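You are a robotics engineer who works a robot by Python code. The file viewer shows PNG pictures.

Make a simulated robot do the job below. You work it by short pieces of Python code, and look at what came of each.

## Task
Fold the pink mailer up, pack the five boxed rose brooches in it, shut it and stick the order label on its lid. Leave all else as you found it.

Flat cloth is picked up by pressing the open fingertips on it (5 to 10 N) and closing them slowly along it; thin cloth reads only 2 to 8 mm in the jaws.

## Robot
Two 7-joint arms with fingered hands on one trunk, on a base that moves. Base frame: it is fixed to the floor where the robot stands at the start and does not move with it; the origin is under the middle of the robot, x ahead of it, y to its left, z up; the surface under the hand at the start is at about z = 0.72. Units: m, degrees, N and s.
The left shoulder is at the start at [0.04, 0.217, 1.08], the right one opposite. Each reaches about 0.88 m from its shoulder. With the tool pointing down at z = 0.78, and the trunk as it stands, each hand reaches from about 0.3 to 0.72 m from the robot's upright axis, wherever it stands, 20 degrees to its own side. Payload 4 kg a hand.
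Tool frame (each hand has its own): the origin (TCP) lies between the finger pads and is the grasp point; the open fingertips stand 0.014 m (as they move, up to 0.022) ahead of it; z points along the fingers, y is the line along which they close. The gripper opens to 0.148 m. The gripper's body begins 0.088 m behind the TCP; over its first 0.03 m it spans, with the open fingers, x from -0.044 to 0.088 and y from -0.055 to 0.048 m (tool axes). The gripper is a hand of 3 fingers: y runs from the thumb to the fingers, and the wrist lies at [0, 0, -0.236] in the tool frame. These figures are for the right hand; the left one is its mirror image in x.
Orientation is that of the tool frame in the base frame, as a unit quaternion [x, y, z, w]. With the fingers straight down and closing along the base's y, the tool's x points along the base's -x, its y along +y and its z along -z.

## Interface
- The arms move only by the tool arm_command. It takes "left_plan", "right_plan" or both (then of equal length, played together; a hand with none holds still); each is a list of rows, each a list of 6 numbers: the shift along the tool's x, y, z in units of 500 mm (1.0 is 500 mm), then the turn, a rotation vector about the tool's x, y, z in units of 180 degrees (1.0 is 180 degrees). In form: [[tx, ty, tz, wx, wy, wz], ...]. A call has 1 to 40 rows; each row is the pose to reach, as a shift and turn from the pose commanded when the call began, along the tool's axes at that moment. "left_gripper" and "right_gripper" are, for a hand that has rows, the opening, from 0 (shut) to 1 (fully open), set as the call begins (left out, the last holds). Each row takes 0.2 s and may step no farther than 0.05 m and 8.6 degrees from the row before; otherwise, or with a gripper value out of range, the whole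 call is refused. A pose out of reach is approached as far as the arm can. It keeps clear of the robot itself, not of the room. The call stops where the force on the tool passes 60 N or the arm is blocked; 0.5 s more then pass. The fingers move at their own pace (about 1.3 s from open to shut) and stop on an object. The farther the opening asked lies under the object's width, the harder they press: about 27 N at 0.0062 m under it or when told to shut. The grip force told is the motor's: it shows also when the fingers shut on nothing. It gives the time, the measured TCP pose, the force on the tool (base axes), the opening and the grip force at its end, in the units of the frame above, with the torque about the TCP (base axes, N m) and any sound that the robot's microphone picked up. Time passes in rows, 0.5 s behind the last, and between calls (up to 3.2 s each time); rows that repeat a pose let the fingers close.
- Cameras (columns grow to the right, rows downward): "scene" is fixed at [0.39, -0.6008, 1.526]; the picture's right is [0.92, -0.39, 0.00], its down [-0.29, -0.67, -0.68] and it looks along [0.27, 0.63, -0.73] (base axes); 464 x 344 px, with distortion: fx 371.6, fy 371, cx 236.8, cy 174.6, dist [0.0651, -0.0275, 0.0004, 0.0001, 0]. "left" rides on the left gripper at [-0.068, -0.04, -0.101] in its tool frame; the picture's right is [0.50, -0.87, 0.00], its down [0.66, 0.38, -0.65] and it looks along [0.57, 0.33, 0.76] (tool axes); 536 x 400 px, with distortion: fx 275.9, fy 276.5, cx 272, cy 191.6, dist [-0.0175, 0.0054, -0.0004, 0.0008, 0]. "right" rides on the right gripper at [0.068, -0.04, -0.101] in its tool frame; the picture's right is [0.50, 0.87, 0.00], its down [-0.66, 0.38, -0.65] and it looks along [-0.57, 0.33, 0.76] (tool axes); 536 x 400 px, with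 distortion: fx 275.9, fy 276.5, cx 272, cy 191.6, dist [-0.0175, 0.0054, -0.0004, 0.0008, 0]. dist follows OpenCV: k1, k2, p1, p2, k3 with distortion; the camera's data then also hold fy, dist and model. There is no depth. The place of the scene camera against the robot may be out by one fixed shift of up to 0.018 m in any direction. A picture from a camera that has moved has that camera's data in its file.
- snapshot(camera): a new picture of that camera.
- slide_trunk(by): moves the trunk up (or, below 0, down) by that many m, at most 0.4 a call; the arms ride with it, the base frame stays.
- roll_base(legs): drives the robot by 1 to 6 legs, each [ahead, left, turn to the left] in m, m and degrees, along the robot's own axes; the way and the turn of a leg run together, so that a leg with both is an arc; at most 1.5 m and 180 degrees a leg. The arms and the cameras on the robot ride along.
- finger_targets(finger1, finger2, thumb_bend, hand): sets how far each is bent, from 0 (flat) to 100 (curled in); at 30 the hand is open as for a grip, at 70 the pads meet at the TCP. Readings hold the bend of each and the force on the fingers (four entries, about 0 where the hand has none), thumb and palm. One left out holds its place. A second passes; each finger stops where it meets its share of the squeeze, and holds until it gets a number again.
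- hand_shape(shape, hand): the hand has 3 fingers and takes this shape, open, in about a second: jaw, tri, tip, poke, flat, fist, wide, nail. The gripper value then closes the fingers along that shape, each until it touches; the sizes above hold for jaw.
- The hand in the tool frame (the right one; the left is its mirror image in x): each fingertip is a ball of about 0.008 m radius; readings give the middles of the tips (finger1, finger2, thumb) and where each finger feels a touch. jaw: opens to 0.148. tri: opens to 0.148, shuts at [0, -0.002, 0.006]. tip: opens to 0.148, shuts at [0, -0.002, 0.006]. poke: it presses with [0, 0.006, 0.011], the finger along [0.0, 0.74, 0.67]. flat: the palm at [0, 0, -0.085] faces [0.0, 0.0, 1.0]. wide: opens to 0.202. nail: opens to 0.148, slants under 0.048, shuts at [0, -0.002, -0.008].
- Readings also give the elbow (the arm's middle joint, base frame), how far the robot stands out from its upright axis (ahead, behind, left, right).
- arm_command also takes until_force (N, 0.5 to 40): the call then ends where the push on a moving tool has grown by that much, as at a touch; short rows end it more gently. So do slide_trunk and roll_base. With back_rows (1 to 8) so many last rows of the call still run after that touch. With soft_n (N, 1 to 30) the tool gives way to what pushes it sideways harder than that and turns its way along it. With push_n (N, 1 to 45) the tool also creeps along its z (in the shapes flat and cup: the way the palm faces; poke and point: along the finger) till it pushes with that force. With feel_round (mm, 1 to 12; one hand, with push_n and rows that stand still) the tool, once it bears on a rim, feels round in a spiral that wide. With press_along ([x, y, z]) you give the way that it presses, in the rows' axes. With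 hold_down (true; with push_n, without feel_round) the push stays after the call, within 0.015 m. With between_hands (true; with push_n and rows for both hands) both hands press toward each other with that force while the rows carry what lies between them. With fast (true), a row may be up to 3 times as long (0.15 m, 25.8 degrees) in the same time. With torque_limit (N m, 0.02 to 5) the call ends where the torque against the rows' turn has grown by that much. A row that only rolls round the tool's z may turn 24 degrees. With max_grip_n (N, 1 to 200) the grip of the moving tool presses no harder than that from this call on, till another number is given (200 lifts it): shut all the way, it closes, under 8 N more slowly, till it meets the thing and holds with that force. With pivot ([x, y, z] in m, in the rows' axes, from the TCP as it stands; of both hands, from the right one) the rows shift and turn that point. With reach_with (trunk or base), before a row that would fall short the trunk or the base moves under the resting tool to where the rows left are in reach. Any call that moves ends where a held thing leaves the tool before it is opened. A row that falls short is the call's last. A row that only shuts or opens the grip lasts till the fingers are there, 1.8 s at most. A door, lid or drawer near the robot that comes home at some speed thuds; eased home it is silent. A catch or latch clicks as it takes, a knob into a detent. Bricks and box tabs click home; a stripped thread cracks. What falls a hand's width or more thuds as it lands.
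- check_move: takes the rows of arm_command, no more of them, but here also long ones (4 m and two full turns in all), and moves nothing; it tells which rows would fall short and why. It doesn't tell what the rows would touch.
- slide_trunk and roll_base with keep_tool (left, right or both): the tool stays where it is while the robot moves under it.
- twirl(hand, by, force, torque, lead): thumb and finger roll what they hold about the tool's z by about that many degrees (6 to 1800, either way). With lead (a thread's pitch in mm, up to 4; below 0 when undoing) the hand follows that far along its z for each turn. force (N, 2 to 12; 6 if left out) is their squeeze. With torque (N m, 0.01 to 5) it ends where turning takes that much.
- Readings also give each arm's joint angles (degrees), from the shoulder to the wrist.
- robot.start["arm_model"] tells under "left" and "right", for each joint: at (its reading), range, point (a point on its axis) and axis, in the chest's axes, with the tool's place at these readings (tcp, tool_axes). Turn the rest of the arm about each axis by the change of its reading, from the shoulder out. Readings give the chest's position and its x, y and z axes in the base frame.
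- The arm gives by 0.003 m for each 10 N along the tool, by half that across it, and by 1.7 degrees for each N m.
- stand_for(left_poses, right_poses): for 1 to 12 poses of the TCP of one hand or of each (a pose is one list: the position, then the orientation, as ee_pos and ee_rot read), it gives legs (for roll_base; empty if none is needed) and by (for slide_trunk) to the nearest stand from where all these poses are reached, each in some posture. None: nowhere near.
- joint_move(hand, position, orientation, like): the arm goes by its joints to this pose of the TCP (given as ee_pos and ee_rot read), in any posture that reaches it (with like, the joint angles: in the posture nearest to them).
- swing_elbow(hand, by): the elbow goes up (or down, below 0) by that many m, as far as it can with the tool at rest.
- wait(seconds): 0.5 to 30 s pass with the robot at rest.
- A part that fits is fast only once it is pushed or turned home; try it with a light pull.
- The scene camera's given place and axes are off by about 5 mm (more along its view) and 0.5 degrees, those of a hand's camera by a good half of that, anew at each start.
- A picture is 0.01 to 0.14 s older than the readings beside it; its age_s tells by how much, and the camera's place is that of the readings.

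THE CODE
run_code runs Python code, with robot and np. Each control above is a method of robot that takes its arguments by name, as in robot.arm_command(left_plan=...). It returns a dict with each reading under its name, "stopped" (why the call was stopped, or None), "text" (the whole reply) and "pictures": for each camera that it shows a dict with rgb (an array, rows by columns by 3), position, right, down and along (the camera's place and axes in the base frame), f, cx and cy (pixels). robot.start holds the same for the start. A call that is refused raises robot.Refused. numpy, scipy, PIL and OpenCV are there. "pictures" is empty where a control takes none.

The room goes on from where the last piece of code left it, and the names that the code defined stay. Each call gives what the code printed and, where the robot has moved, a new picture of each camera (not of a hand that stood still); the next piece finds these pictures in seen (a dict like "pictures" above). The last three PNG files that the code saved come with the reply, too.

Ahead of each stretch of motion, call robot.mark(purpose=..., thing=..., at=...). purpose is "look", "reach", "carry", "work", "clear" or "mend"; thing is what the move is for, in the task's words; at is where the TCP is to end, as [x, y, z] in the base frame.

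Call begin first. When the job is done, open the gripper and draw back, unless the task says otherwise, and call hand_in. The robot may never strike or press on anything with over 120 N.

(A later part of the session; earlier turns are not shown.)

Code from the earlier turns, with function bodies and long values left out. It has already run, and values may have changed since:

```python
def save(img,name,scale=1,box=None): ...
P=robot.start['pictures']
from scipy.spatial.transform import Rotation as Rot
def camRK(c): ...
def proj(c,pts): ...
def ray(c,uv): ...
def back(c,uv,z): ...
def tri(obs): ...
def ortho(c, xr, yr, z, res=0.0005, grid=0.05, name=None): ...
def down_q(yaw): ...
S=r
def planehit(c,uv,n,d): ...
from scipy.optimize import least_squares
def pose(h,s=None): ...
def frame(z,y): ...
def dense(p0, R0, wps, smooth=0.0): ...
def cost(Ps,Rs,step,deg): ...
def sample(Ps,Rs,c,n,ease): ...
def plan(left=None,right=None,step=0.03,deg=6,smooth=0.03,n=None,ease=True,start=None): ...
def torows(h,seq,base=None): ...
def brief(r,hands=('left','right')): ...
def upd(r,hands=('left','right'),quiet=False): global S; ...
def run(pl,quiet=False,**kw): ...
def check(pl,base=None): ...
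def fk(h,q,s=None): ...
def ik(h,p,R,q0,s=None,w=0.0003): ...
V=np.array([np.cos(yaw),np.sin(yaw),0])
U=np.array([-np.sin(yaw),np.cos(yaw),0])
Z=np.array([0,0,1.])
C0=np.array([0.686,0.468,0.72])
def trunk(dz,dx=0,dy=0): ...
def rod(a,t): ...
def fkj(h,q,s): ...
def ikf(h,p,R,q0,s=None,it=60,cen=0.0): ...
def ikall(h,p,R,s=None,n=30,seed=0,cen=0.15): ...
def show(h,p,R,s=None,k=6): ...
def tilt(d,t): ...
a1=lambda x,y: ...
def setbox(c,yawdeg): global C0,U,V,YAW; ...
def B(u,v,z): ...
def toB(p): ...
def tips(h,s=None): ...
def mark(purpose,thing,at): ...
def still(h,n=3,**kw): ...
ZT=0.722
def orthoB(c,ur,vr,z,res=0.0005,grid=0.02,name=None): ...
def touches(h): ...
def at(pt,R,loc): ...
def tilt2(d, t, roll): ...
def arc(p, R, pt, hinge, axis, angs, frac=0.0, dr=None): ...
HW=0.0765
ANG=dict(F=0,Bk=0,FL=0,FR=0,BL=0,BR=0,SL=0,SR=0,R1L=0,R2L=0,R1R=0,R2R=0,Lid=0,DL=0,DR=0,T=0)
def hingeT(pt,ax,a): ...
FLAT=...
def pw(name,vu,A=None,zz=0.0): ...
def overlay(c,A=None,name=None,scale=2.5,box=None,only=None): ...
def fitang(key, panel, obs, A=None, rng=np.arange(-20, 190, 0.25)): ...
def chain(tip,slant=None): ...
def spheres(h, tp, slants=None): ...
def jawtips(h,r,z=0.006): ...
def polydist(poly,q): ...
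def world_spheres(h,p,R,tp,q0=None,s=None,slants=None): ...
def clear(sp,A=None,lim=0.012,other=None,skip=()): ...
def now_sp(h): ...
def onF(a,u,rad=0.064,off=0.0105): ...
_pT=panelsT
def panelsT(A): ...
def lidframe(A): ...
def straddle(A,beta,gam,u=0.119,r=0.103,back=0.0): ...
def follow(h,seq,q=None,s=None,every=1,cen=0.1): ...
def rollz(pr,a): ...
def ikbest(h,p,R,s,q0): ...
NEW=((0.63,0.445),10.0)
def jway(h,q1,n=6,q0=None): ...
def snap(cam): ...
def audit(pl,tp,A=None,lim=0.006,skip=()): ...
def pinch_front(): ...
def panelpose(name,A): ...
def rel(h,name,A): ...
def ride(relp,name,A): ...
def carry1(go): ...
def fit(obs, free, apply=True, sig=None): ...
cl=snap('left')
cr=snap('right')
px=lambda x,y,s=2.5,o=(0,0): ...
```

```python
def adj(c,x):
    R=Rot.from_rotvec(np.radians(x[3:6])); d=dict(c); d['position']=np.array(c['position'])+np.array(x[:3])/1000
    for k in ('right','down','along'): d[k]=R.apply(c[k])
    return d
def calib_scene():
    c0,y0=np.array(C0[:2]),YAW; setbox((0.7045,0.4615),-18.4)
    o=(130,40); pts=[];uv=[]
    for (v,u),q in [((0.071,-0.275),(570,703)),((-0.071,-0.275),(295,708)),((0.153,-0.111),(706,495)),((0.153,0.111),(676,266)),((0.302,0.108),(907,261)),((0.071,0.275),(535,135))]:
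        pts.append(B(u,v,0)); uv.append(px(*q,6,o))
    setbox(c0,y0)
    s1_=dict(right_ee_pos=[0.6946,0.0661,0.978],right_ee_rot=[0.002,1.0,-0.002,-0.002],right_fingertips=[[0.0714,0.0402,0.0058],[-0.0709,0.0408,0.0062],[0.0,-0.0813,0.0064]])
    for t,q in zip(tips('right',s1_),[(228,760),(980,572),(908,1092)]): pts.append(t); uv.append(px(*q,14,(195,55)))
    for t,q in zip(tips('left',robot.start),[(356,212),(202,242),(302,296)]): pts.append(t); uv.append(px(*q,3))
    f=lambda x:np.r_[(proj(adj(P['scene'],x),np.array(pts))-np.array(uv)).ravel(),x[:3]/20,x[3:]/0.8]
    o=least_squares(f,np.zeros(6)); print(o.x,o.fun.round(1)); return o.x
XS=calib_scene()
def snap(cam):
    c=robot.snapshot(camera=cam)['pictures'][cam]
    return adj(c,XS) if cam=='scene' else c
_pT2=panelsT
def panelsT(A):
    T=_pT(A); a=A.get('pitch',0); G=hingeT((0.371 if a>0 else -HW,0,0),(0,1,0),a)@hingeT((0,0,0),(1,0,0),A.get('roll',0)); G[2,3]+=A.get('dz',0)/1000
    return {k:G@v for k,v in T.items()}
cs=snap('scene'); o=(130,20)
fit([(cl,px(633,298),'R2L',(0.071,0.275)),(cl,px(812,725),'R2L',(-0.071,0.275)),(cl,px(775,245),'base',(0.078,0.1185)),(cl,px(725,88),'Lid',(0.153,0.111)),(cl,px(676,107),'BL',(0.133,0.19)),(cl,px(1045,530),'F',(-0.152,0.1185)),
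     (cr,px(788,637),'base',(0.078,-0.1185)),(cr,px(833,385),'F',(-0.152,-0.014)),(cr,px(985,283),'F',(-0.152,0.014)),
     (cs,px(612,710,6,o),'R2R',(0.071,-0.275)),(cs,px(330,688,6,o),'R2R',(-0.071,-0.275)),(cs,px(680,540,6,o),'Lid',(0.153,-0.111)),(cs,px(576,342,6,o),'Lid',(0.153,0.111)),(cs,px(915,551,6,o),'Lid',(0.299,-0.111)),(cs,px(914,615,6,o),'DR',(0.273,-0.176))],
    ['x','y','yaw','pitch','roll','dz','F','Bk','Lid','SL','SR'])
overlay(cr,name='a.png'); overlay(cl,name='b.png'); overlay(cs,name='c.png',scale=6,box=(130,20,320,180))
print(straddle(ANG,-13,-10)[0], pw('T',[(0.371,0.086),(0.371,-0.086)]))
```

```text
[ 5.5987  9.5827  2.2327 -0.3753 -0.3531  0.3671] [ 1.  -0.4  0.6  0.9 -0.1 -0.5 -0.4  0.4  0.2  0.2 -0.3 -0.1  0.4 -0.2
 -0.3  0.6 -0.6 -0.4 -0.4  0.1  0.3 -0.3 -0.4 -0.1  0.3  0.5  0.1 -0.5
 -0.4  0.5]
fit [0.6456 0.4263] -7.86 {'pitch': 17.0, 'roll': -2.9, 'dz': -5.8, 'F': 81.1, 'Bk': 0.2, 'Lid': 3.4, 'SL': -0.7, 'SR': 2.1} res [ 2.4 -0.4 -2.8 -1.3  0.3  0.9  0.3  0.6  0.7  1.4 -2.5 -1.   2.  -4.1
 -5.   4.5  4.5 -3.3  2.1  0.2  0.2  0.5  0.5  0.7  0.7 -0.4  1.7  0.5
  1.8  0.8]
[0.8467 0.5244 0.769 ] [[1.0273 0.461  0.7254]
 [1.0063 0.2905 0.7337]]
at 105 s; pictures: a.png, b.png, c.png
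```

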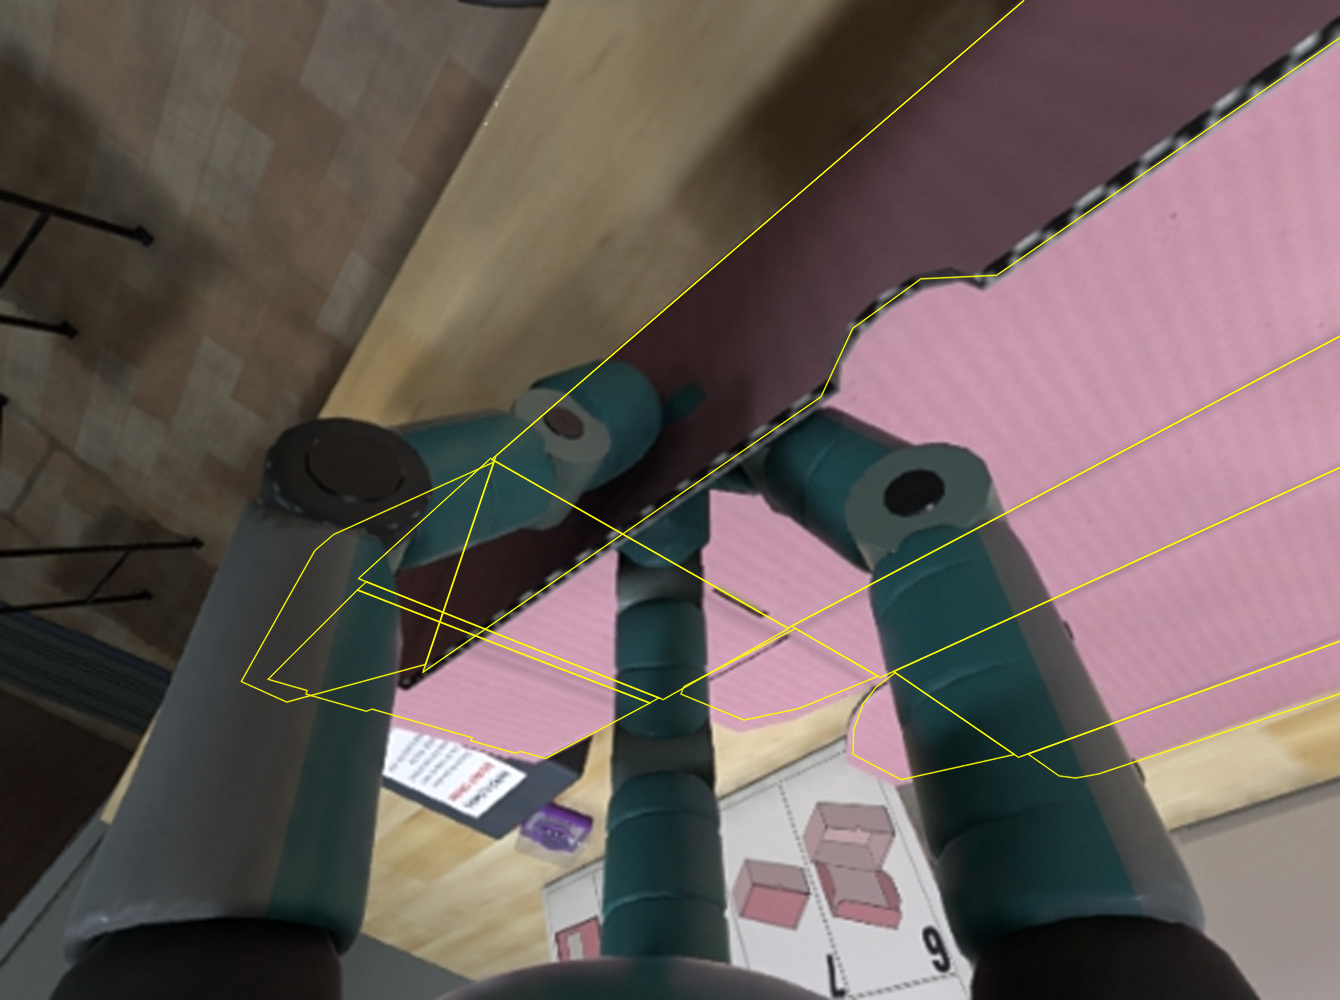

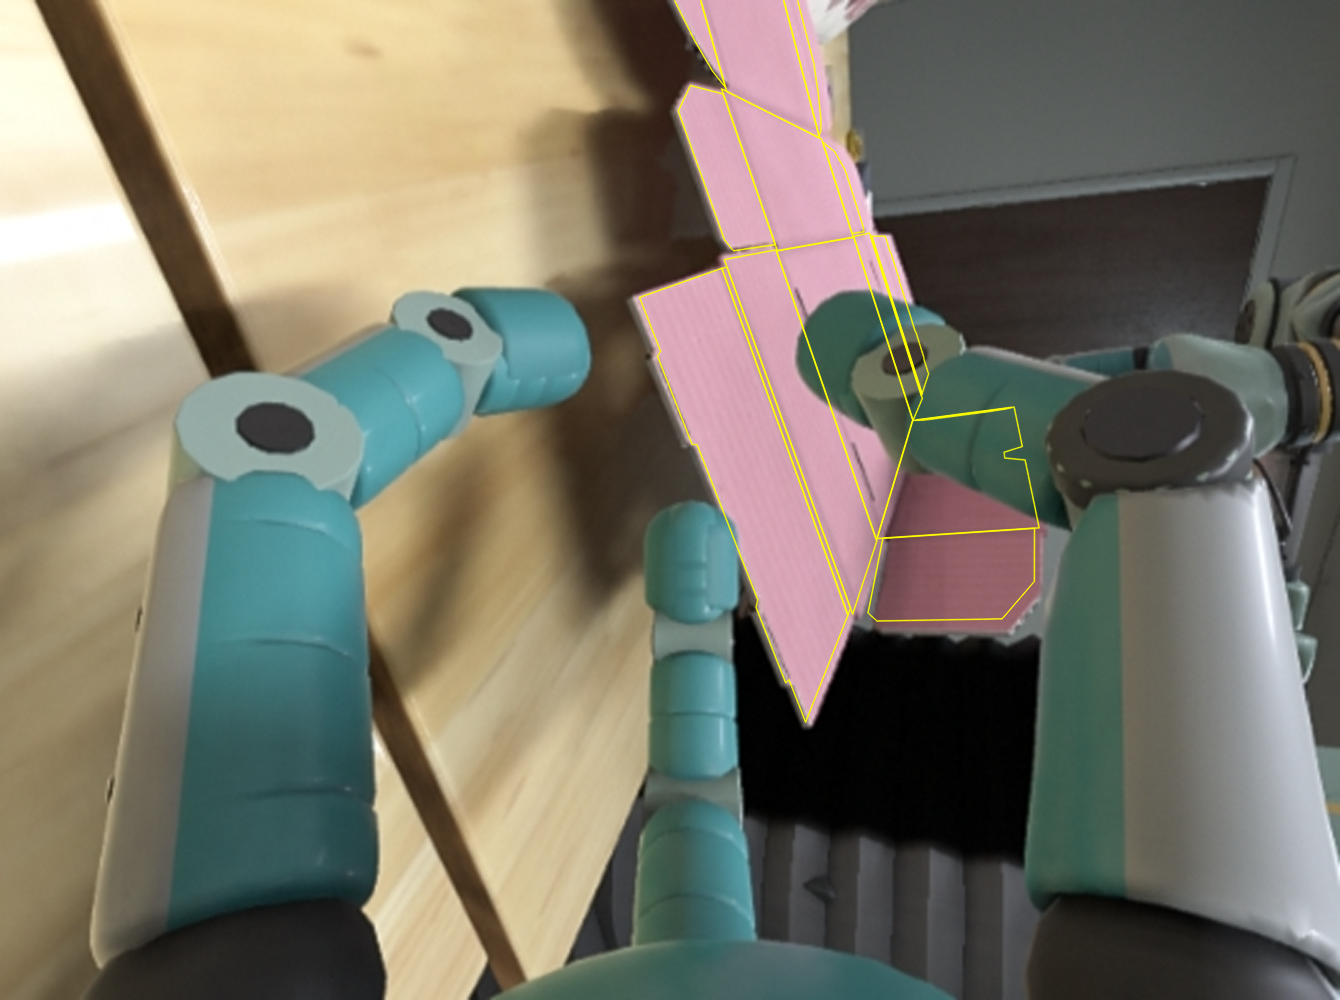

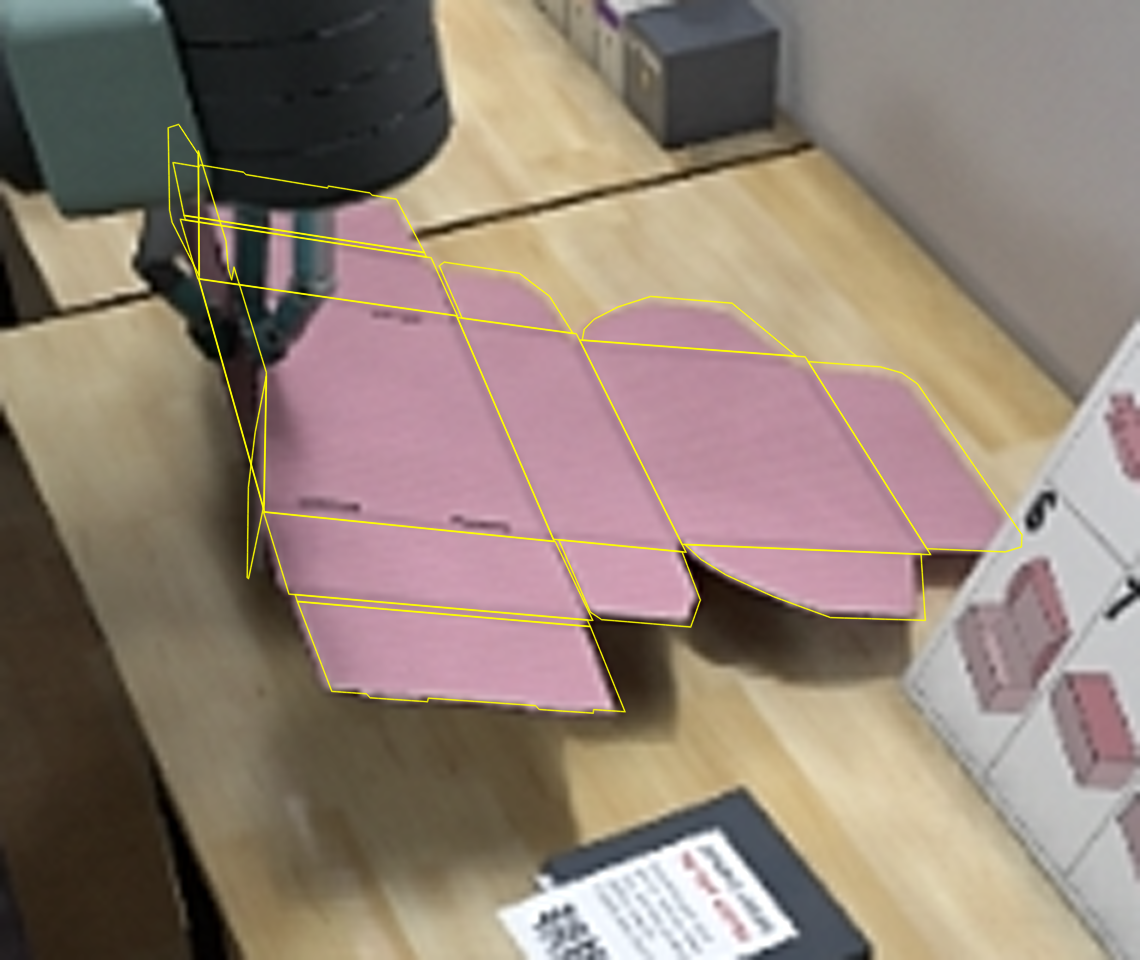

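```python
def test1():
    c0,y0=np.array(C0[:2]),YAW
    setbox(c0+[-0.075,-0.004],y0+1); A={**ANG,'pitch':18}
    for g in (0,-5,-10):
        for bk in (0.0,0.04,0.08):
            p,R=straddle(A,-14,g,r=0.105,back=bk); q,e=ikbest('left',p,R,S,np.array(S['left_joint angles']))
            print(g,bk,p.round(3),q.round(0),round(e,4),clear(world_spheres('left',p,R,jawtips('left',0.034)),A,0.01))
    setbox(c0,y0)
    p,R=pose('right'); check(plan(right=[(p+[-0.075,-0.01,0.008],None)]))
test1()
```

```text
0 0.0 [0.774 0.524 0.772] [  60.    5.   18.    5.   97. -122.  118.] 0.0159 f2-prox:BL=-3 f1-prox:DL=0 f1-mid:DL=2 f2-mid:BL=3 f1-tip:DL=3 f2-tip:BL=3 f2-tip:Bk=8 f2-tip:DL=8
0 0.04 [0.781 0.562 0.781] [  54.    5.   26.   23.  102. -137.  136.] 0.0191 f1-tip:DL=-7 f2-tip:BL=-2 f1-mid:DL=-1 f2-mid:BL=1
0 0.08 [0.788 0.601 0.79 ] [  56.    8.   33.   22.   97. -142.  137.] 0.0304 
-5 0.0 [0.773 0.524 0.772] [  51.    7.   -8.   25.  123. -116.  128.] 0.0 f2-prox:BL=-7 f1-mid:DL=2 f1-prox:DL=3 f2-mid:BL=3 f1-tip:DL=3 f2-tip:BL=3 f2-tip:Bk=7 f2-tip:DL=8 f2-tip:Lid=10
-5 0.04 [0.777 0.563 0.782] [  55.    9.   -3.   19.  122. -122.  128.] 0.0 f2-mid:BL=-6 f1-tip:DL=-6 f2-tip:BL=-6 f1-mid:DL=4 f2-prox:BL=9
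-5 0.08 [0.781 0.601 0.792] [  59.   12.    5.   10.  117. -127.  126.] 0.0032 f2-tip:BL=7
-10 0.0 [0.773 0.524 0.772] [  44.   12.  -18.   43.  128. -104.  133.] 0.0 f2-prox:BL=-8 f1-mid:DL=2 f1-tip:DL=3 f2-mid:BL=3 f2-tip:BL=3 f1-prox:DL=4 f2-tip:Bk=7 f2-tip:DL=8 f2-tip:Lid=9
-10 0.04 [0.773 0.562 0.783] [  45.   15.  -17.   43.  132. -108.  135.] 0.0 f2-mid:BL=-8 f2-tip:BL=-8 f1-tip:DL=-5 f2-prox:BL=4 f1-mid:DL=9
-10 0.08 [0.774 0.601 0.794] [  46.   18.  -16.   41.  135. -114.  137.] 0.0 f2-tip:BL=0
every row is in reach
right fingertips at the last pose, as now bent (base frame): [[0.521, 0.386, 0.911], [0.52, 0.375, 0.912], [0.507, 0.38, 0.914]]
at 105 s; pictures: scene
```

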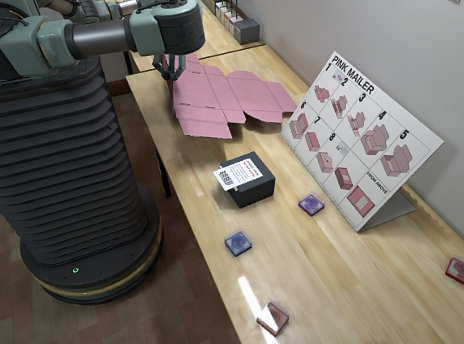

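```python
def straddle(A,beta,gam,u=0.119,r=0.103,back=0.0,yo=-0.005):
    er,n=lidframe(A); eu=np.cross(er,n)*np.sign(np.cross(er,n)@U); b,g=np.radians([beta,gam])
    a=(eu*np.cos(g)+er*np.sin(g))*np.cos(b)+n*np.sin(b)
    R=frame(-a,n); return at(pw('Lid',[(HW+r,u)],A,-0.0009)[0]+(eu*np.cos(g)+er*np.sin(g))*back,R,(0,yo,0.006))
def test2():
    c0,y0=np.array(C0[:2]),YAW; rl=rel('right','F',ANG)
    setbox(c0+[-0.09,-0.004],y0+1); A={**ANG,'pitch':23}
    pr=ride(rl,'F',A); print(pr[0])
    for g in (-5,-10):
        for bk in (0.0,0.04,0.08,0.11):
            p,R=straddle(A,-6,g,r=0.105,back=bk,yo=-0.008); q,e=ikbest('left',p,R,S,np.array(S['left_joint angles']))
            print(g,bk,p.round(3),q.round(0),round(e,4),clear(world_spheres('left',p,R,jawtips('left',0.032)),A,0.012))
    pl=plan(right=[(pr[0],None)],left=[straddle(A,-6,-8,r=0.105,back=0.11,yo=-0.008),straddle(A,-6,-8,r=0.105,yo=-0.008)]); check(pl)
    setbox(c0,y0); print(pose('right')[0]); return pr[0]
PR2=test2()
```

```text
[0.5263 0.3857 0.9518]
-5 0.0 [0.761 0.524 0.779] [  46.    7.   -2.   28.  130. -119.  133.] 0.0 f1-prox:table=8 f1-mid:table=10 wrist:table=10
-5 0.04 [0.761 0.564 0.778] [  51.    9.    8.   16.  125. -127.  131.] 0.0 f1-prox:table=7 f1-mid:table=9 wrist:table=9
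-5 0.08 [0.762 0.604 0.777] [  52.   10.   28.   17.  111. -136.  136.] 0.007 f1-prox:table=7 f1-mid:table=8 wrist:table=9
-5 0.11 [0.763 0.634 0.777] [  51.    9.   54.   22.   94. -149.  143.] 0.0187 f1-prox:table=6 f1-mid:table=8 wrist:table=8
-10 0.0 [0.76  0.524 0.779] [  39.   11.  -12.   45.  133. -105.  136.] 0.0 f1-prox:table=10 f1-mid:table=11
-10 0.04 [0.758 0.564 0.779] [  39.   14.  -10.   43.  136. -111.  137.] 0.0 f1-prox:table=10 f1-mid:table=12
-10 0.08 [0.755 0.604 0.78 ] [  41.   16.   -7.   39.  139. -117.  138.] 0.0 f1-prox:table=11
-10 0.11 [0.753 0.634 0.78 ] [  42.   18.   -4.   34.  140. -123.  139.] 0.0 f1-prox:table=11
every row is in reach
left fingertips at the last pose, as now bent (base frame): [[0.781, 0.519, 0.759], [0.732, 0.517, 0.776], [0.772, 0.514, 0.81]]
right fingertips at the last pose, as now bent (base frame): [[0.529, 0.388, 0.946], [0.527, 0.378, 0.946], [0.514, 0.383, 0.948]]
[0.5935 0.3933 0.9094]
at 105 s; pictures: scene
```

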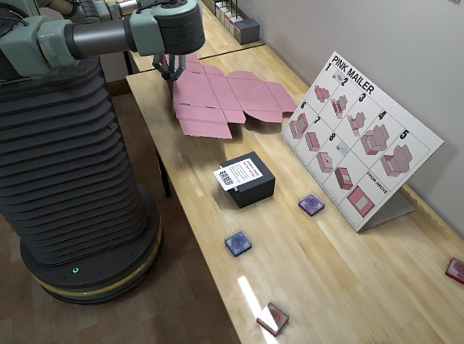

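```python
def step2():
    c0,y0=np.array(C0[:2]),YAW; rl=rel('right','F',ANG); A0=dict(ANG)
    c1=c0+[-0.095,-0.004]; setbox(c1,y0+1); A={**ANG,'pitch':25}
    pr=ride(rl,'F',A); pre=straddle(A,-10,-9,r=0.105,back=0.125,yo=-0.008); pre=(pre[0]+0.012*Z,pre[1])
    pl=plan(right=[(pr[0],None)],left=[pre],step=0.014); n=len(pl['left']); check(pl); print(pr[0],pre[0])
    def Af(i):
        t=np.linalg.norm(pl['right'][i][0]-pose('right')[0])/np.linalg.norm(pr[0]-pose('right')[0]); setbox(c0+(c1-c0)*t,y0+t); return {**A0,'pitch':17+8*t}
    out=[]
    for i in range(n):
        Ai=Af(i); out.append(clear(world_spheres('left',*pl['left'][i],np.array(S['left_fingertips'])),Ai,0.015))
    print(out)
    if any(out): setbox(c0,y0); return
    mark("carry","pink mailer",pr[0]); run(pl); ANG['pitch']=25
    overlay(snap('left'),name='b.png'); overlay(snap('scene'),name='c.png',scale=6,box=(110,0,310,180))
step2()
```

```text
every row is in reach
left fingertips at the last pose, as now bent (base frame): [[0.772, 0.646, 0.778], [0.723, 0.643, 0.797], [0.764, 0.637, 0.828]]
right fingertips at the last pose, as now bent (base frame): [[0.532, 0.387, 0.959], [0.531, 0.377, 0.96], [0.518, 0.381, 0.962]]
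[0.5297 0.3847 0.9655] [0.7517 0.6489 0.7991]
['', '', '', 'f2-tip:R2L=8', 'f2-tip:R2L=4', 'f2-mid:R2L=13 f2-tip:R2L=13', '', '', '']
at 105 s; pictures: scene
```

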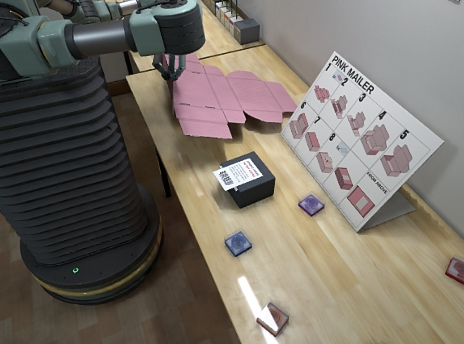

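```python
def step2():
    c0,y0=np.array(C0[:2]),YAW; rl=rel('right','F',ANG); A0=dict(ANG)
    c1=c0+[-0.095,-0.004]; setbox(c1,y0+1); A={**ANG,'pitch':25}
    pr=ride(rl,'F',A); pre=straddle(A,-10,-9,r=0.105,back=0.125,yo=-0.008); pre=(pre[0]+0.012*Z,pre[1])
    a=plan(right=[(pr[0],None)],step=0.011)['right']; b=plan(left=[pre],step=0.016)['left']
    pl={'right':a+[a[-1]]*3,'left':[pose('left')]*(len(a)+3-len(b))+b}; n=len(pl['left']); check(pl)
    def Af(i):
        t=np.linalg.norm(pl['right'][i][0]-pose('right')[0])/np.linalg.norm(pr[0]-pose('right')[0]); setbox(c0+(c1-c0)*t,y0+t); return {**A0,'pitch':17+8*t}
    out=[]
    for i in range(n):
        Ai=Af(i); out.append(clear(world_spheres('left',*pl['left'][i],np.array(S['left_fingertips'])),Ai,0.015))
    print(out)
    if any(out): setbox(c0,y0); return
    mark("carry","pink mailer",pr[0]); run(pl); ANG['pitch']=25
    overlay(snap('left'),name='b.png'); overlay(snap('scene'),name='c.png',scale=6,box=(110,0,310,180))
step2()
```

```text
every row is in reach
left fingertips at the last pose, as now bent (base frame): [[0.772, 0.646, 0.778], [0.723, 0.643, 0.797], [0.764, 0.637, 0.828]]
right fingertips at the last pose, as now bent (base frame): [[0.532, 0.387, 0.959], [0.531, 0.377, 0.96], [0.518, 0.381, 0.962]]
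['', '', '', '', '', '', '', '', '', '', '']
t 107.3 stopped: None {}
  right pos [0.5296, 0.3829, 0.9637] F [0.4, -0.9, -0.9] M [-0.03, 0.0, -0.05] w 0.0067 gf 20.6 ff [0.0, 0.0, 0.0, 0.0, 16.3, 0.1] q [108.5, 28.2, -97.9, 124.2, 143.7, -99.8, 113.0]
  left pos [0.7538, 0.6479, 0.8017] F [-0.3, 0.3, -0.5] M [0.01, -0.04, -0.02] w 0.0446 gf 0.1 ff [0.0, 0.1, 0.0, 0.0, 0.1, 0.0] q [44.1, 26.2, -24.4, 42.1, 153.0, -115.0, 141.1]
   | right_touch: [-, -, [-0.0013, -0.0068, 0.004]]
   | left joints allow a turn about the tool's z of: [340.0, -40.0]
   | right joints allow a turn about the tool's z of: [110.0, -320.0]
at 107 s; pictures: scene, right, left, b.png, c.png
```

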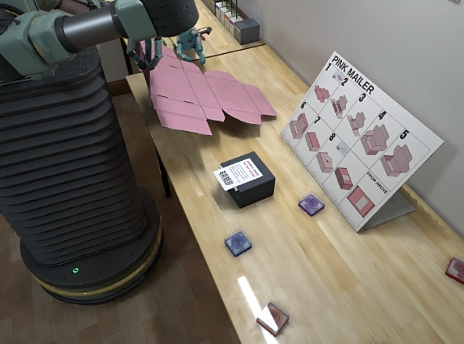

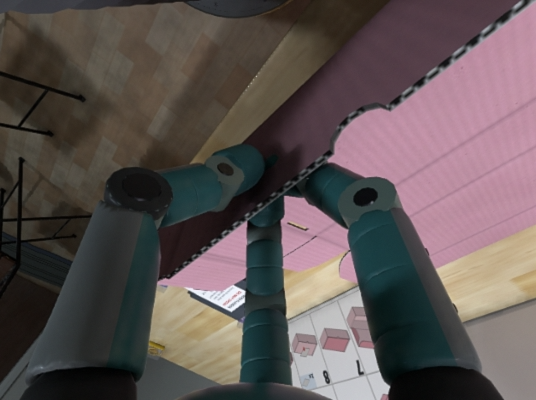

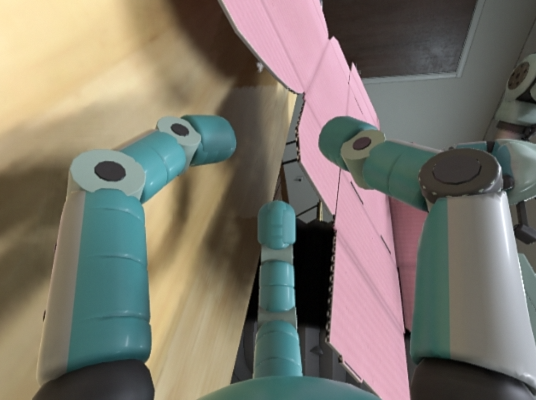

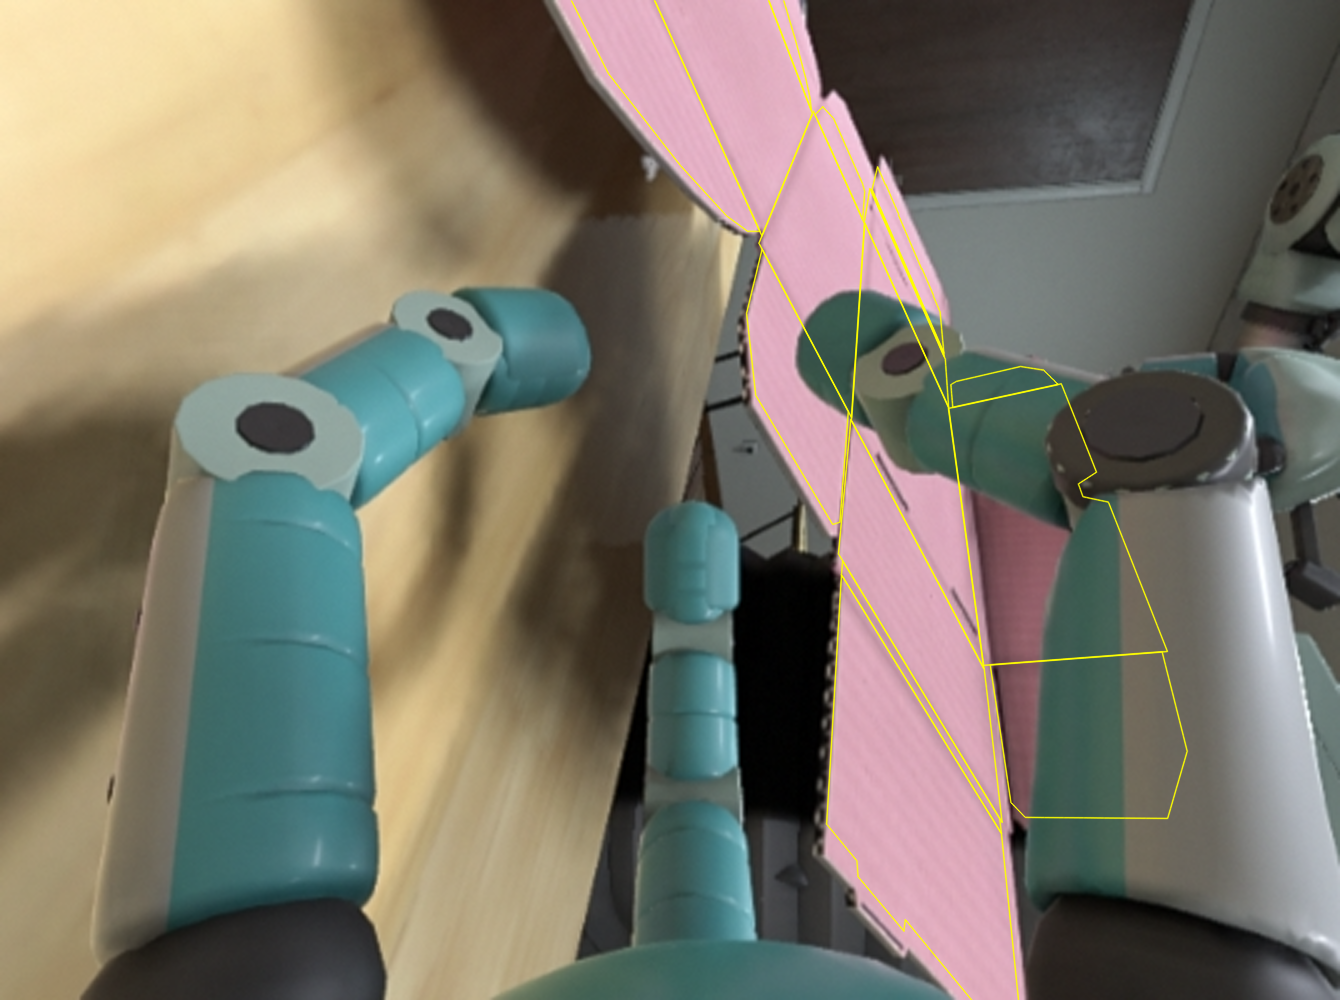

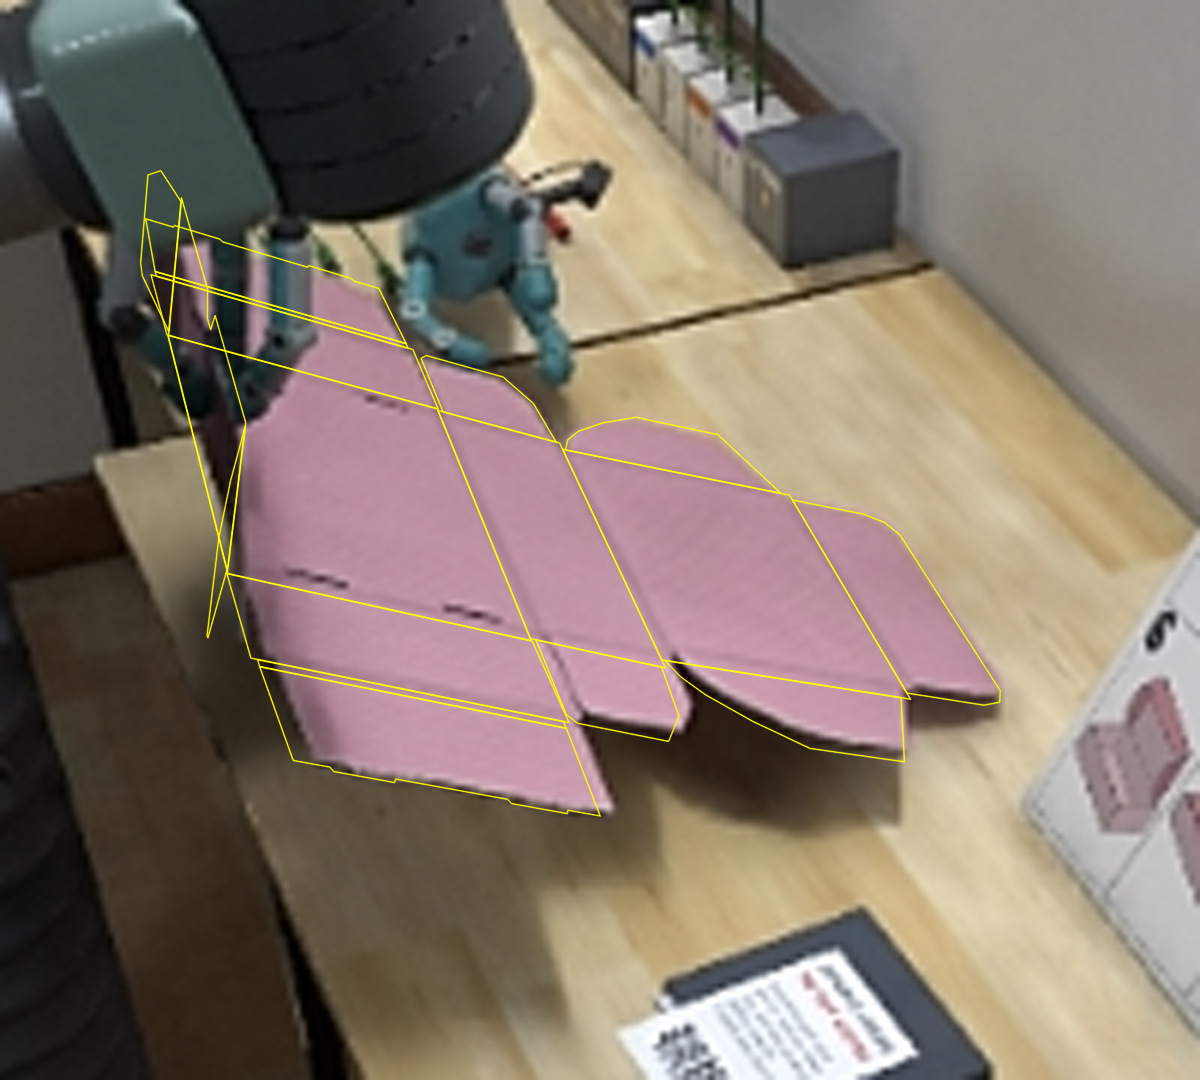

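```python
def step3():
    cl=snap('left'); cr=snap('right'); cs=snap('scene'); o=(110,0)
    fit([(cl,px(822,850),'R2L',(0.071,0.275)),(cl,px(757,234),'Lid',(0.153,0.111)),(cl,px(750,402),'BL',(0.133,0.19)),(cl,px(836,535),'BL',(0.082,0.187)),(cl,px(600,78),'DL',(0.217,0.176)),(cl,px(822,98),'Lid',(0.153,-0.111)),
         (cr,(317,236),'base',(0.078,-0.1185)),(cr,(333,154),'F',(-0.152,-0.016)),(cr,(390,110),'F',(-0.152,0.016)),
         (cs,px(610,810,6,o),'R2R',(0.071,-0.275)),(cs,px(318,757,6,o),'R2R',(-0.071,-0.275)),(cs,px(676,652,6,o),'Lid',(0.153,-0.111)),(cs,px(566,448,6,o),'Lid',(0.153,0.111)),(cs,px(910,686,6,o),'Lid',(0.299,-0.111)),(cs,px(905,748,6,o),'DR',(0.273,-0.176))],
        ['x','y','yaw','pitch','roll','dz','F','Bk','Lid'])
    ws=[straddle(ANG,-9,-8,u=0.114,r=0.102,back=b,yo=-0.008) for b in (0.09,0.04,0.0)]
    pl=plan(left=ws,step=0.016,smooth=0.01); check(pl)
    out=audit(pl,{},lim=0.004)
    return pl,ws[-1]
PL,G=step3()
```

```text
fit [0.5694 0.4179] -4.41 {'pitch': 17.3, 'roll': -2.9, 'dz': 31.3, 'F': 96.7, 'Bk': -7.2, 'Lid': 2.9} res [-0.6 -4.1  1.4  0.1  1.9  2.1 -0.4 -1.8  0.8  2.5 -3.6 -0.9  0.6 -0.6
 -1.6  1.6  3.9 -2.7  3.1 -0.7 -0.2  6.1  0.2 -0.3 -0.4 -0.6  0.9 -0.3
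  2.4 -0.3]
every row is in reach
left fingertips at the last pose, as now bent (base frame): [[0.773, 0.521, 0.763], [0.725, 0.518, 0.783], [0.766, 0.514, 0.814]]
audit 8 rows:
at 107 s; pictures: scene
```

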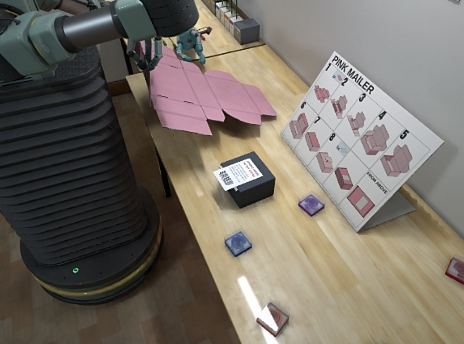

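```python
mark("reach","pink mailer's lid corner",G[0])
run(PL)
overlay(snap('left'),name='b.png')
still('left',3,left_gripper=0.0,max_grip_n=18)
print(S['left_fingertips'],toB(tips('left')),touches('left'))
```

```text
t 109.6 stopped: None {}
  left pos [0.7547, 0.5232, 0.7874] F [-0.9, 0.0, 0.8] M [0.03, 0.0, 0.0] w 0.0446 gf 0.1 ff [0.0, 0.0, 0.0, 0.0, 0.1, 0.0] q [38.9, 16.9, -25.4, 52.8, 139.8, -95.9, 137.6]
   | right_touch: [-, -, [-0.0013, -0.0062, 0.0049]]
   | left joints allow a turn about the tool's z of: [330.0, -50.0]
t 112.6 stopped: None {}
  left pos [0.7562, 0.5237, 0.7872] F [-0.9, -0.8, 1.5] M [-0.05, 0.0, 0.02] w 0.0049 gf 17.8 ff [0.1, 0.1, 0.0, 0.0, 16.0, 0.1] q [38.9, 17.0, -25.4, 52.8, 140.0, -95.9, 137.6]
   | left_mean force: [-0.12, -0.28, 0.18]
   | left_touch: [-, -, [0.0005, -0.0052, 0.006]]
   | right_mean force: [0.08, -0.04, -0.69]
   | right_touch: [-, -, [-0.0009, -0.0063, 0.0043]]
   | left joints allow a turn about the tool's z of: [330.0, -50.0]
[[-0.0048, 0.0031, 0.0051], [0.0053, 0.0024, 0.005], [0.0001, -0.01, 0.0056]] [[0.1157 0.1818 0.0599]
 [0.1145 0.1728 0.0642]
 [0.1133 0.1824 0.0736]] [None, None, array([0.1133, 0.1802, 0.0693])]
at 113 s; pictures: scene, left, b.png
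```

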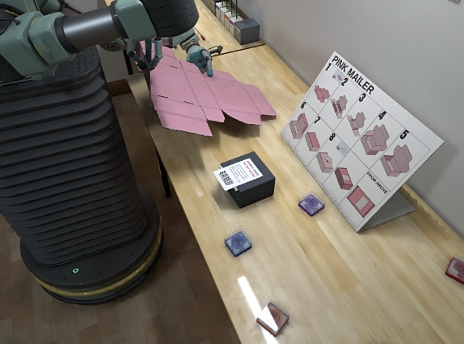

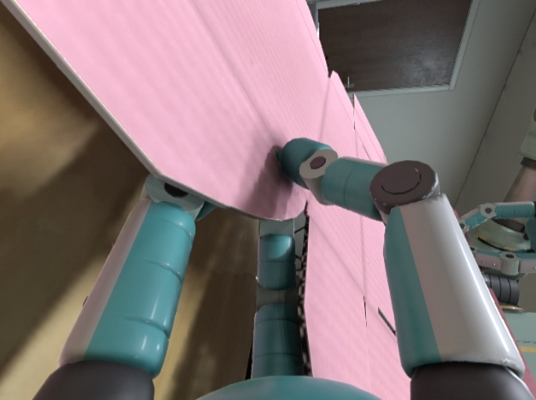

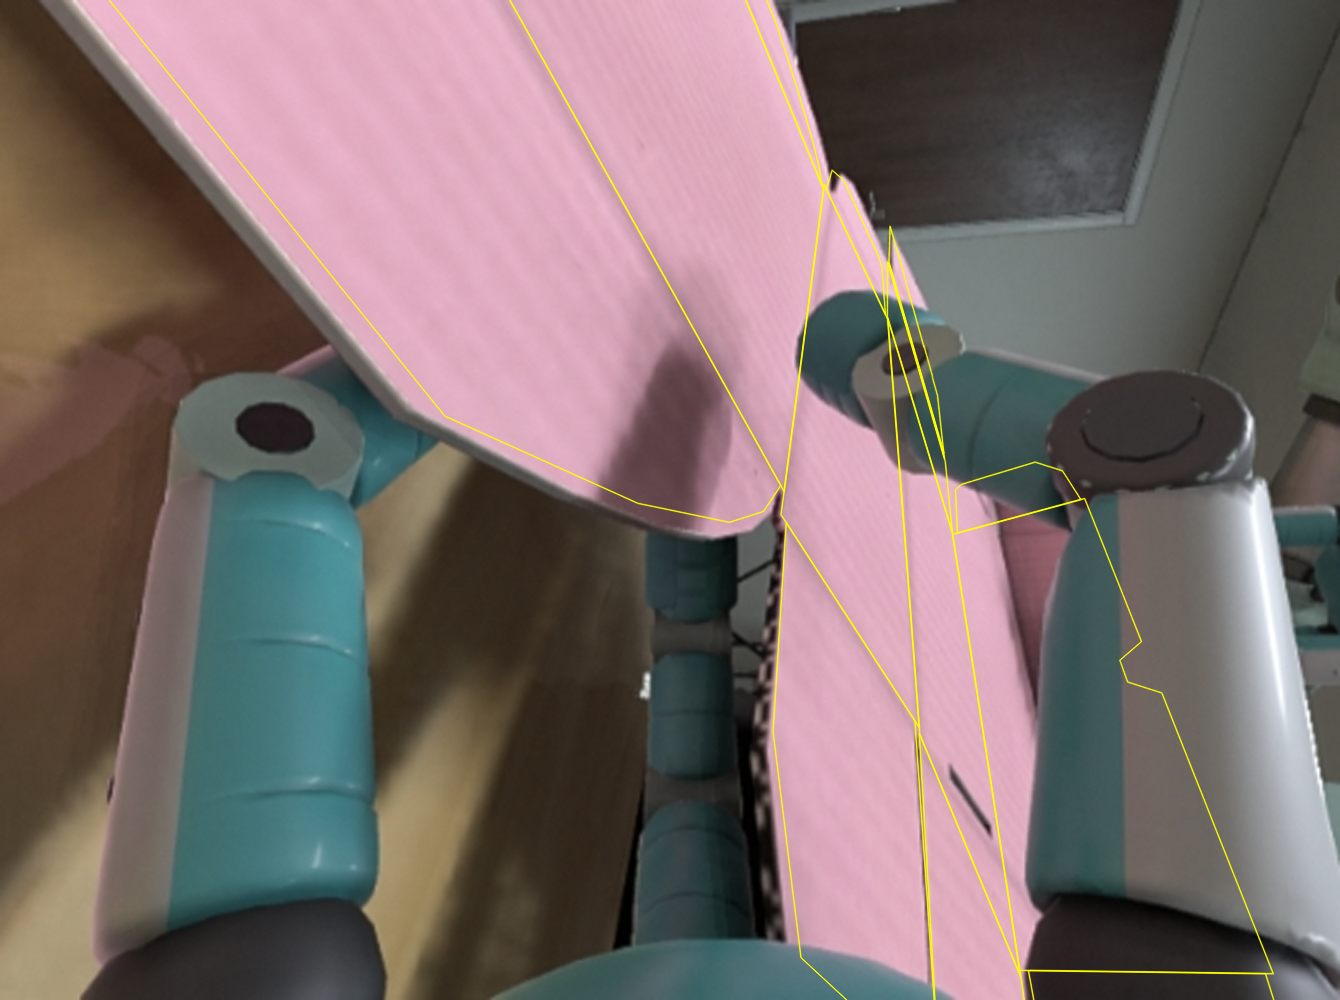

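```python
def gp(h): p,R=pose(h); return p+R.apply([0,-0.005,0.006])
def state_fit():
    c0,y0,A0=np.array(C0[:2]),YAW,dict(ANG); cl=snap('left'); cs=snap('scene'); o=(110,0)
    ANG.update(Bk=0.5,Lid=2,pitch=25,dz=-6,F=82)
    fit([(cl,(308,203),'Lid',(0.153,0.111)),(cl,(159,167),'DL',(0.217,0.176)),(cl,(330,72),'Lid',(0.153,-0.111)),(cl,(367,304),'base',(0.078,0.1185)),
         (cs,px(610,810,6,o),'R2R',(0.071,-0.275)),(cs,px(318,757,6,o),'R2R',(-0.071,-0.275)),(cs,px(676,652,6,o),'Lid',(0.153,-0.111)),(cs,px(910,686,6,o),'Lid',(0.299,-0.111))],['x','y','yaw','pitch','roll','dz'])
    for h,pn in (('left','Lid'),('right','F')):
        o_,Rp=panelpose(pn,ANG); print(h,Rp.inv().apply(gp(h)-o_))
    print(np.linalg.norm(gp('left')-gp('right')))
state_fit()
```

```text
fit [0.5614 0.4301] -5.21 {'pitch': 22.8, 'roll': -2.7, 'dz': 1.1} res [ 4.4 -1.7 -1.   0.7 -1.8  4.3 -2.  -2.1  1.6 -1.5 -0.2  0.6 -0.4 -1.7
  0.5 -2.3]
left [ 0.1759  0.1048 -0.0052]
right [-0.1358 -0.0545 -0.0079]
0.3181908936619268
at 113 s; pictures: none, as the robot has not moved
```

```python
LP=(0.112,0.1045); RP=(-0.130,-0.047)
def setdown(go):
    c0,y0=np.array(C0[:2]),YAW; A0={**ANG,'F':78}
    def poses(A,b,g,tl):
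        L=straddle(A,b,g,u=LP[0],r=LP[1]); Rr=at(pw('F',[RP],A,-0.0009)[0],tilt(V,tl),(0,-0.005,0.006)); return L,Rr
    L0,R0=poses(A0,-9,-8,-9); pl0,Rl0=pose('left'); pr0,Rr0=pose('right')
    seqL=[];seqR=[];n=16;log=[]
    for i in range(1,n+1):
        t=i/n; s=t-0.5*np.sin(2*np.pi*t)/(2*np.pi)
        setbox(c0+(np.array(NEW[0])-c0)*s,y0+(NEW[1]-y0)*s)
        pit=A0['pitch']+(-18-A0['pitch'])*s
        A={**A0,'pitch':pit,'roll':A0['roll']*(1-s),'Bk':0.5*(1-s),'Lid':2*(1-s),'dz':0}
        zl=pw('Lid',[(HW+LP[1],LP[0])],A)[0][2]-ZT; zwant=0.068+(0.0796-0.068)*s+0.012*np.sin(np.pi*s); A['dz']=(zwant-zl)*1000
        if i==n: A['dz']=0
        L,Rr=poses(A,-9+2*s,-8+4*s,-9+25*s)
        fix=lambda a,a0,p,R:(a[0]+(p-a0[0])*(1-s),Rot.from_rotvec((R*a0[1].inv()).as_rotvec()*(1-s))*a[1])
        L=fix(L,L0,pl0,Rl0); Rr=fix(Rr,R0,pr0,Rr0); seqL.append(L); seqR.append(Rr)
        d=np.linalg.norm(L[0]+L[1].apply([0,-0.005,0.006])-Rr[0]-Rr[1].apply([0,-0.005,0.006]))
        low=min(pw(k,v,A)[:,2].min() for k,v in FLAT.items())-ZT
        log.append('%d d=%.4f low=%.3f L%s R%s %s'%(i,d,low,L[0].round(3),Rr[0].round(3),clear(world_spheres('left',*L,np.array(S['left_fingertips'])),A,0.015,skip=('Lid','DL','Bk'))))
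    setbox(c0,y0); pl={'left':seqL,'right':seqR}
    if not go: print(*log,sep='\n'); check(pl); return
    mark("carry","pink mailer",seqR[-1][0]); run(pl); setbox(*NEW); ANG.update(A)
setdown(False)
```

```text
1 d=0.3180 low=0.009 L[0.756 0.526 0.785] R[0.527 0.383 0.956] f2-prox:BL=4 f2-mid:BL=6 f2-tip:BL=7 palm:BL=8 body:BL=11
2 d=0.3177 low=0.015 L[0.757 0.529 0.787] R[0.524 0.384 0.951] f2-prox:BL=4 f2-mid:BL=6 f2-tip:BL=7 palm:BL=8 body:BL=11
3 d=0.3175 low=0.022 L[0.757 0.533 0.789] R[0.522 0.385 0.945] f2-prox:BL=4 f2-mid:BL=5 f2-tip:BL=7 palm:BL=9 body:BL=12
4 d=0.3172 low=0.032 L[0.758 0.537 0.792] R[0.519 0.386 0.938] f2-prox:BL=3 f2-mid:BL=5 f2-tip:BL=7 palm:BL=9 body:BL=13
5 d=0.3168 low=0.043 L[0.759 0.542 0.795] R[0.516 0.386 0.928] f2-prox:BL=3 f2-mid:BL=5 f2-tip:BL=7 palm:BL=10 body:BL=14
6 d=0.3166 low=0.056 L[0.761 0.547 0.797] R[0.514 0.386 0.915] f2-prox:BL=3 f2-mid:BL=5 f2-tip:BL=7 palm:BL=11 body:BL=15
7 d=0.3163 low=0.069 L[0.764 0.554 0.8  ] R[0.514 0.386 0.901] f2-prox:BL=3 f2-mid:BL=5 f2-tip:BL=7 palm:BL=12
8 d=0.3162 low=0.082 L[0.767 0.56  0.802] R[0.515 0.386 0.884] f2-prox:BL=2 f2-mid:BL=5 f2-tip:BL=7 palm:BL=13
9 d=0.3162 low=0.074 L[0.771 0.566 0.802] R[0.519 0.385 0.866] f2-prox:BL=3 f2-mid:BL=5 f2-tip:BL=7 palm:BL=14
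10 d=0.3163 low=0.059 L[0.775 0.572 0.802] R[0.523 0.385 0.847] f2-prox:BL=3 f2-mid:BL=5 f2-tip:BL=8 palm:BL=15
11 d=0.3164 low=0.045 L[0.776 0.577 0.801] R[0.527 0.384 0.83 ] f2-prox:BL=3 f2-mid:BL=5 f2-tip:BL=8
12 d=0.3166 low=0.032 L[0.777 0.582 0.8  ] R[0.53  0.383 0.814] f2-prox:BL=4 f2-mid:BL=5 f2-tip:BL=9
13 d=0.3169 low=0.020 L[0.777 0.585 0.799] R[0.533 0.383 0.801] f2-prox:BL=4 f2-mid:BL=5 f2-tip:BL=9
14 d=0.3170 low=0.010 L[0.777 0.588 0.798] R[0.535 0.382 0.791] f2-prox:BL=4 f2-mid:BL=6 f2-tip:BL=10
15 d=0.3172 low=0.001 L[0.777 0.59  0.797] R[0.537 0.382 0.782] f2-prox:BL=5 f2-mid:BL=6 f2-tip:BL=10
16 d=0.3174 low=-0.006 L[0.776 0.591 0.797] R[0.539 0.381 0.775] f2-prox:BL=5 f2-mid:BL=6 f2-tip:BL=10
every row is in reach
left fingertips at the last pose, as now bent (base frame): [[0.782, 0.588, 0.795], [0.772, 0.586, 0.792], [0.774, 0.585, 0.806]]
right fingertips at the last pose, as now bent (base frame): [[0.543, 0.386, 0.773], [0.542, 0.376, 0.772], [0.53, 0.381, 0.769]]
at 113 s; pictures: scene
```

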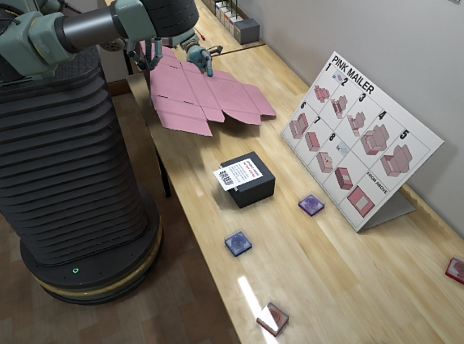

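```python
setdown(True)
overlay(snap('right'),name='a.png'); overlay(snap('left'),name='b.png'); overlay(snap('scene'),name='c.png',scale=6,box=(110,0,310,180))
```

```text
t 116.6 stopped: None {}
  left pos [0.7734, 0.5899, 0.7964] F [-2.5, -2.8, -0.3] M [-0.05, -0.02, 0.0] w 0.005 gf 17.6 ff [0.0, 0.1, 0.0, 0.0, 15.0, 0.1] q [29.2, 18.1, -7.7, 63.9, 129.9, -89.7, 101.8]
  right pos [0.5387, 0.3844, 0.7753] F [1.5, 2.9, 4.3] M [-0.05, -0.2, 0.03] w 0.0067 gf 19.9 ff [0.0, 0.1, 0.0, 0.0, 17.0, 0.1] q [80.7, 27.5, -111.5, 139.1, 80.5, -102.4, 139.4]
   | left_touch: [-, -, [-0.0002, -0.0052, 0.0053]]
   | right_touch: [-, -, [-0.0004, -0.0072, 0.004]]
   | left joints allow a turn about the tool's z of: [290.0, -90.0]
   | right joints allow a turn about the tool's z of: [30.0, -320.0]
at 117 s; pictures: scene, right, left, a.png, b.png, c.png
```

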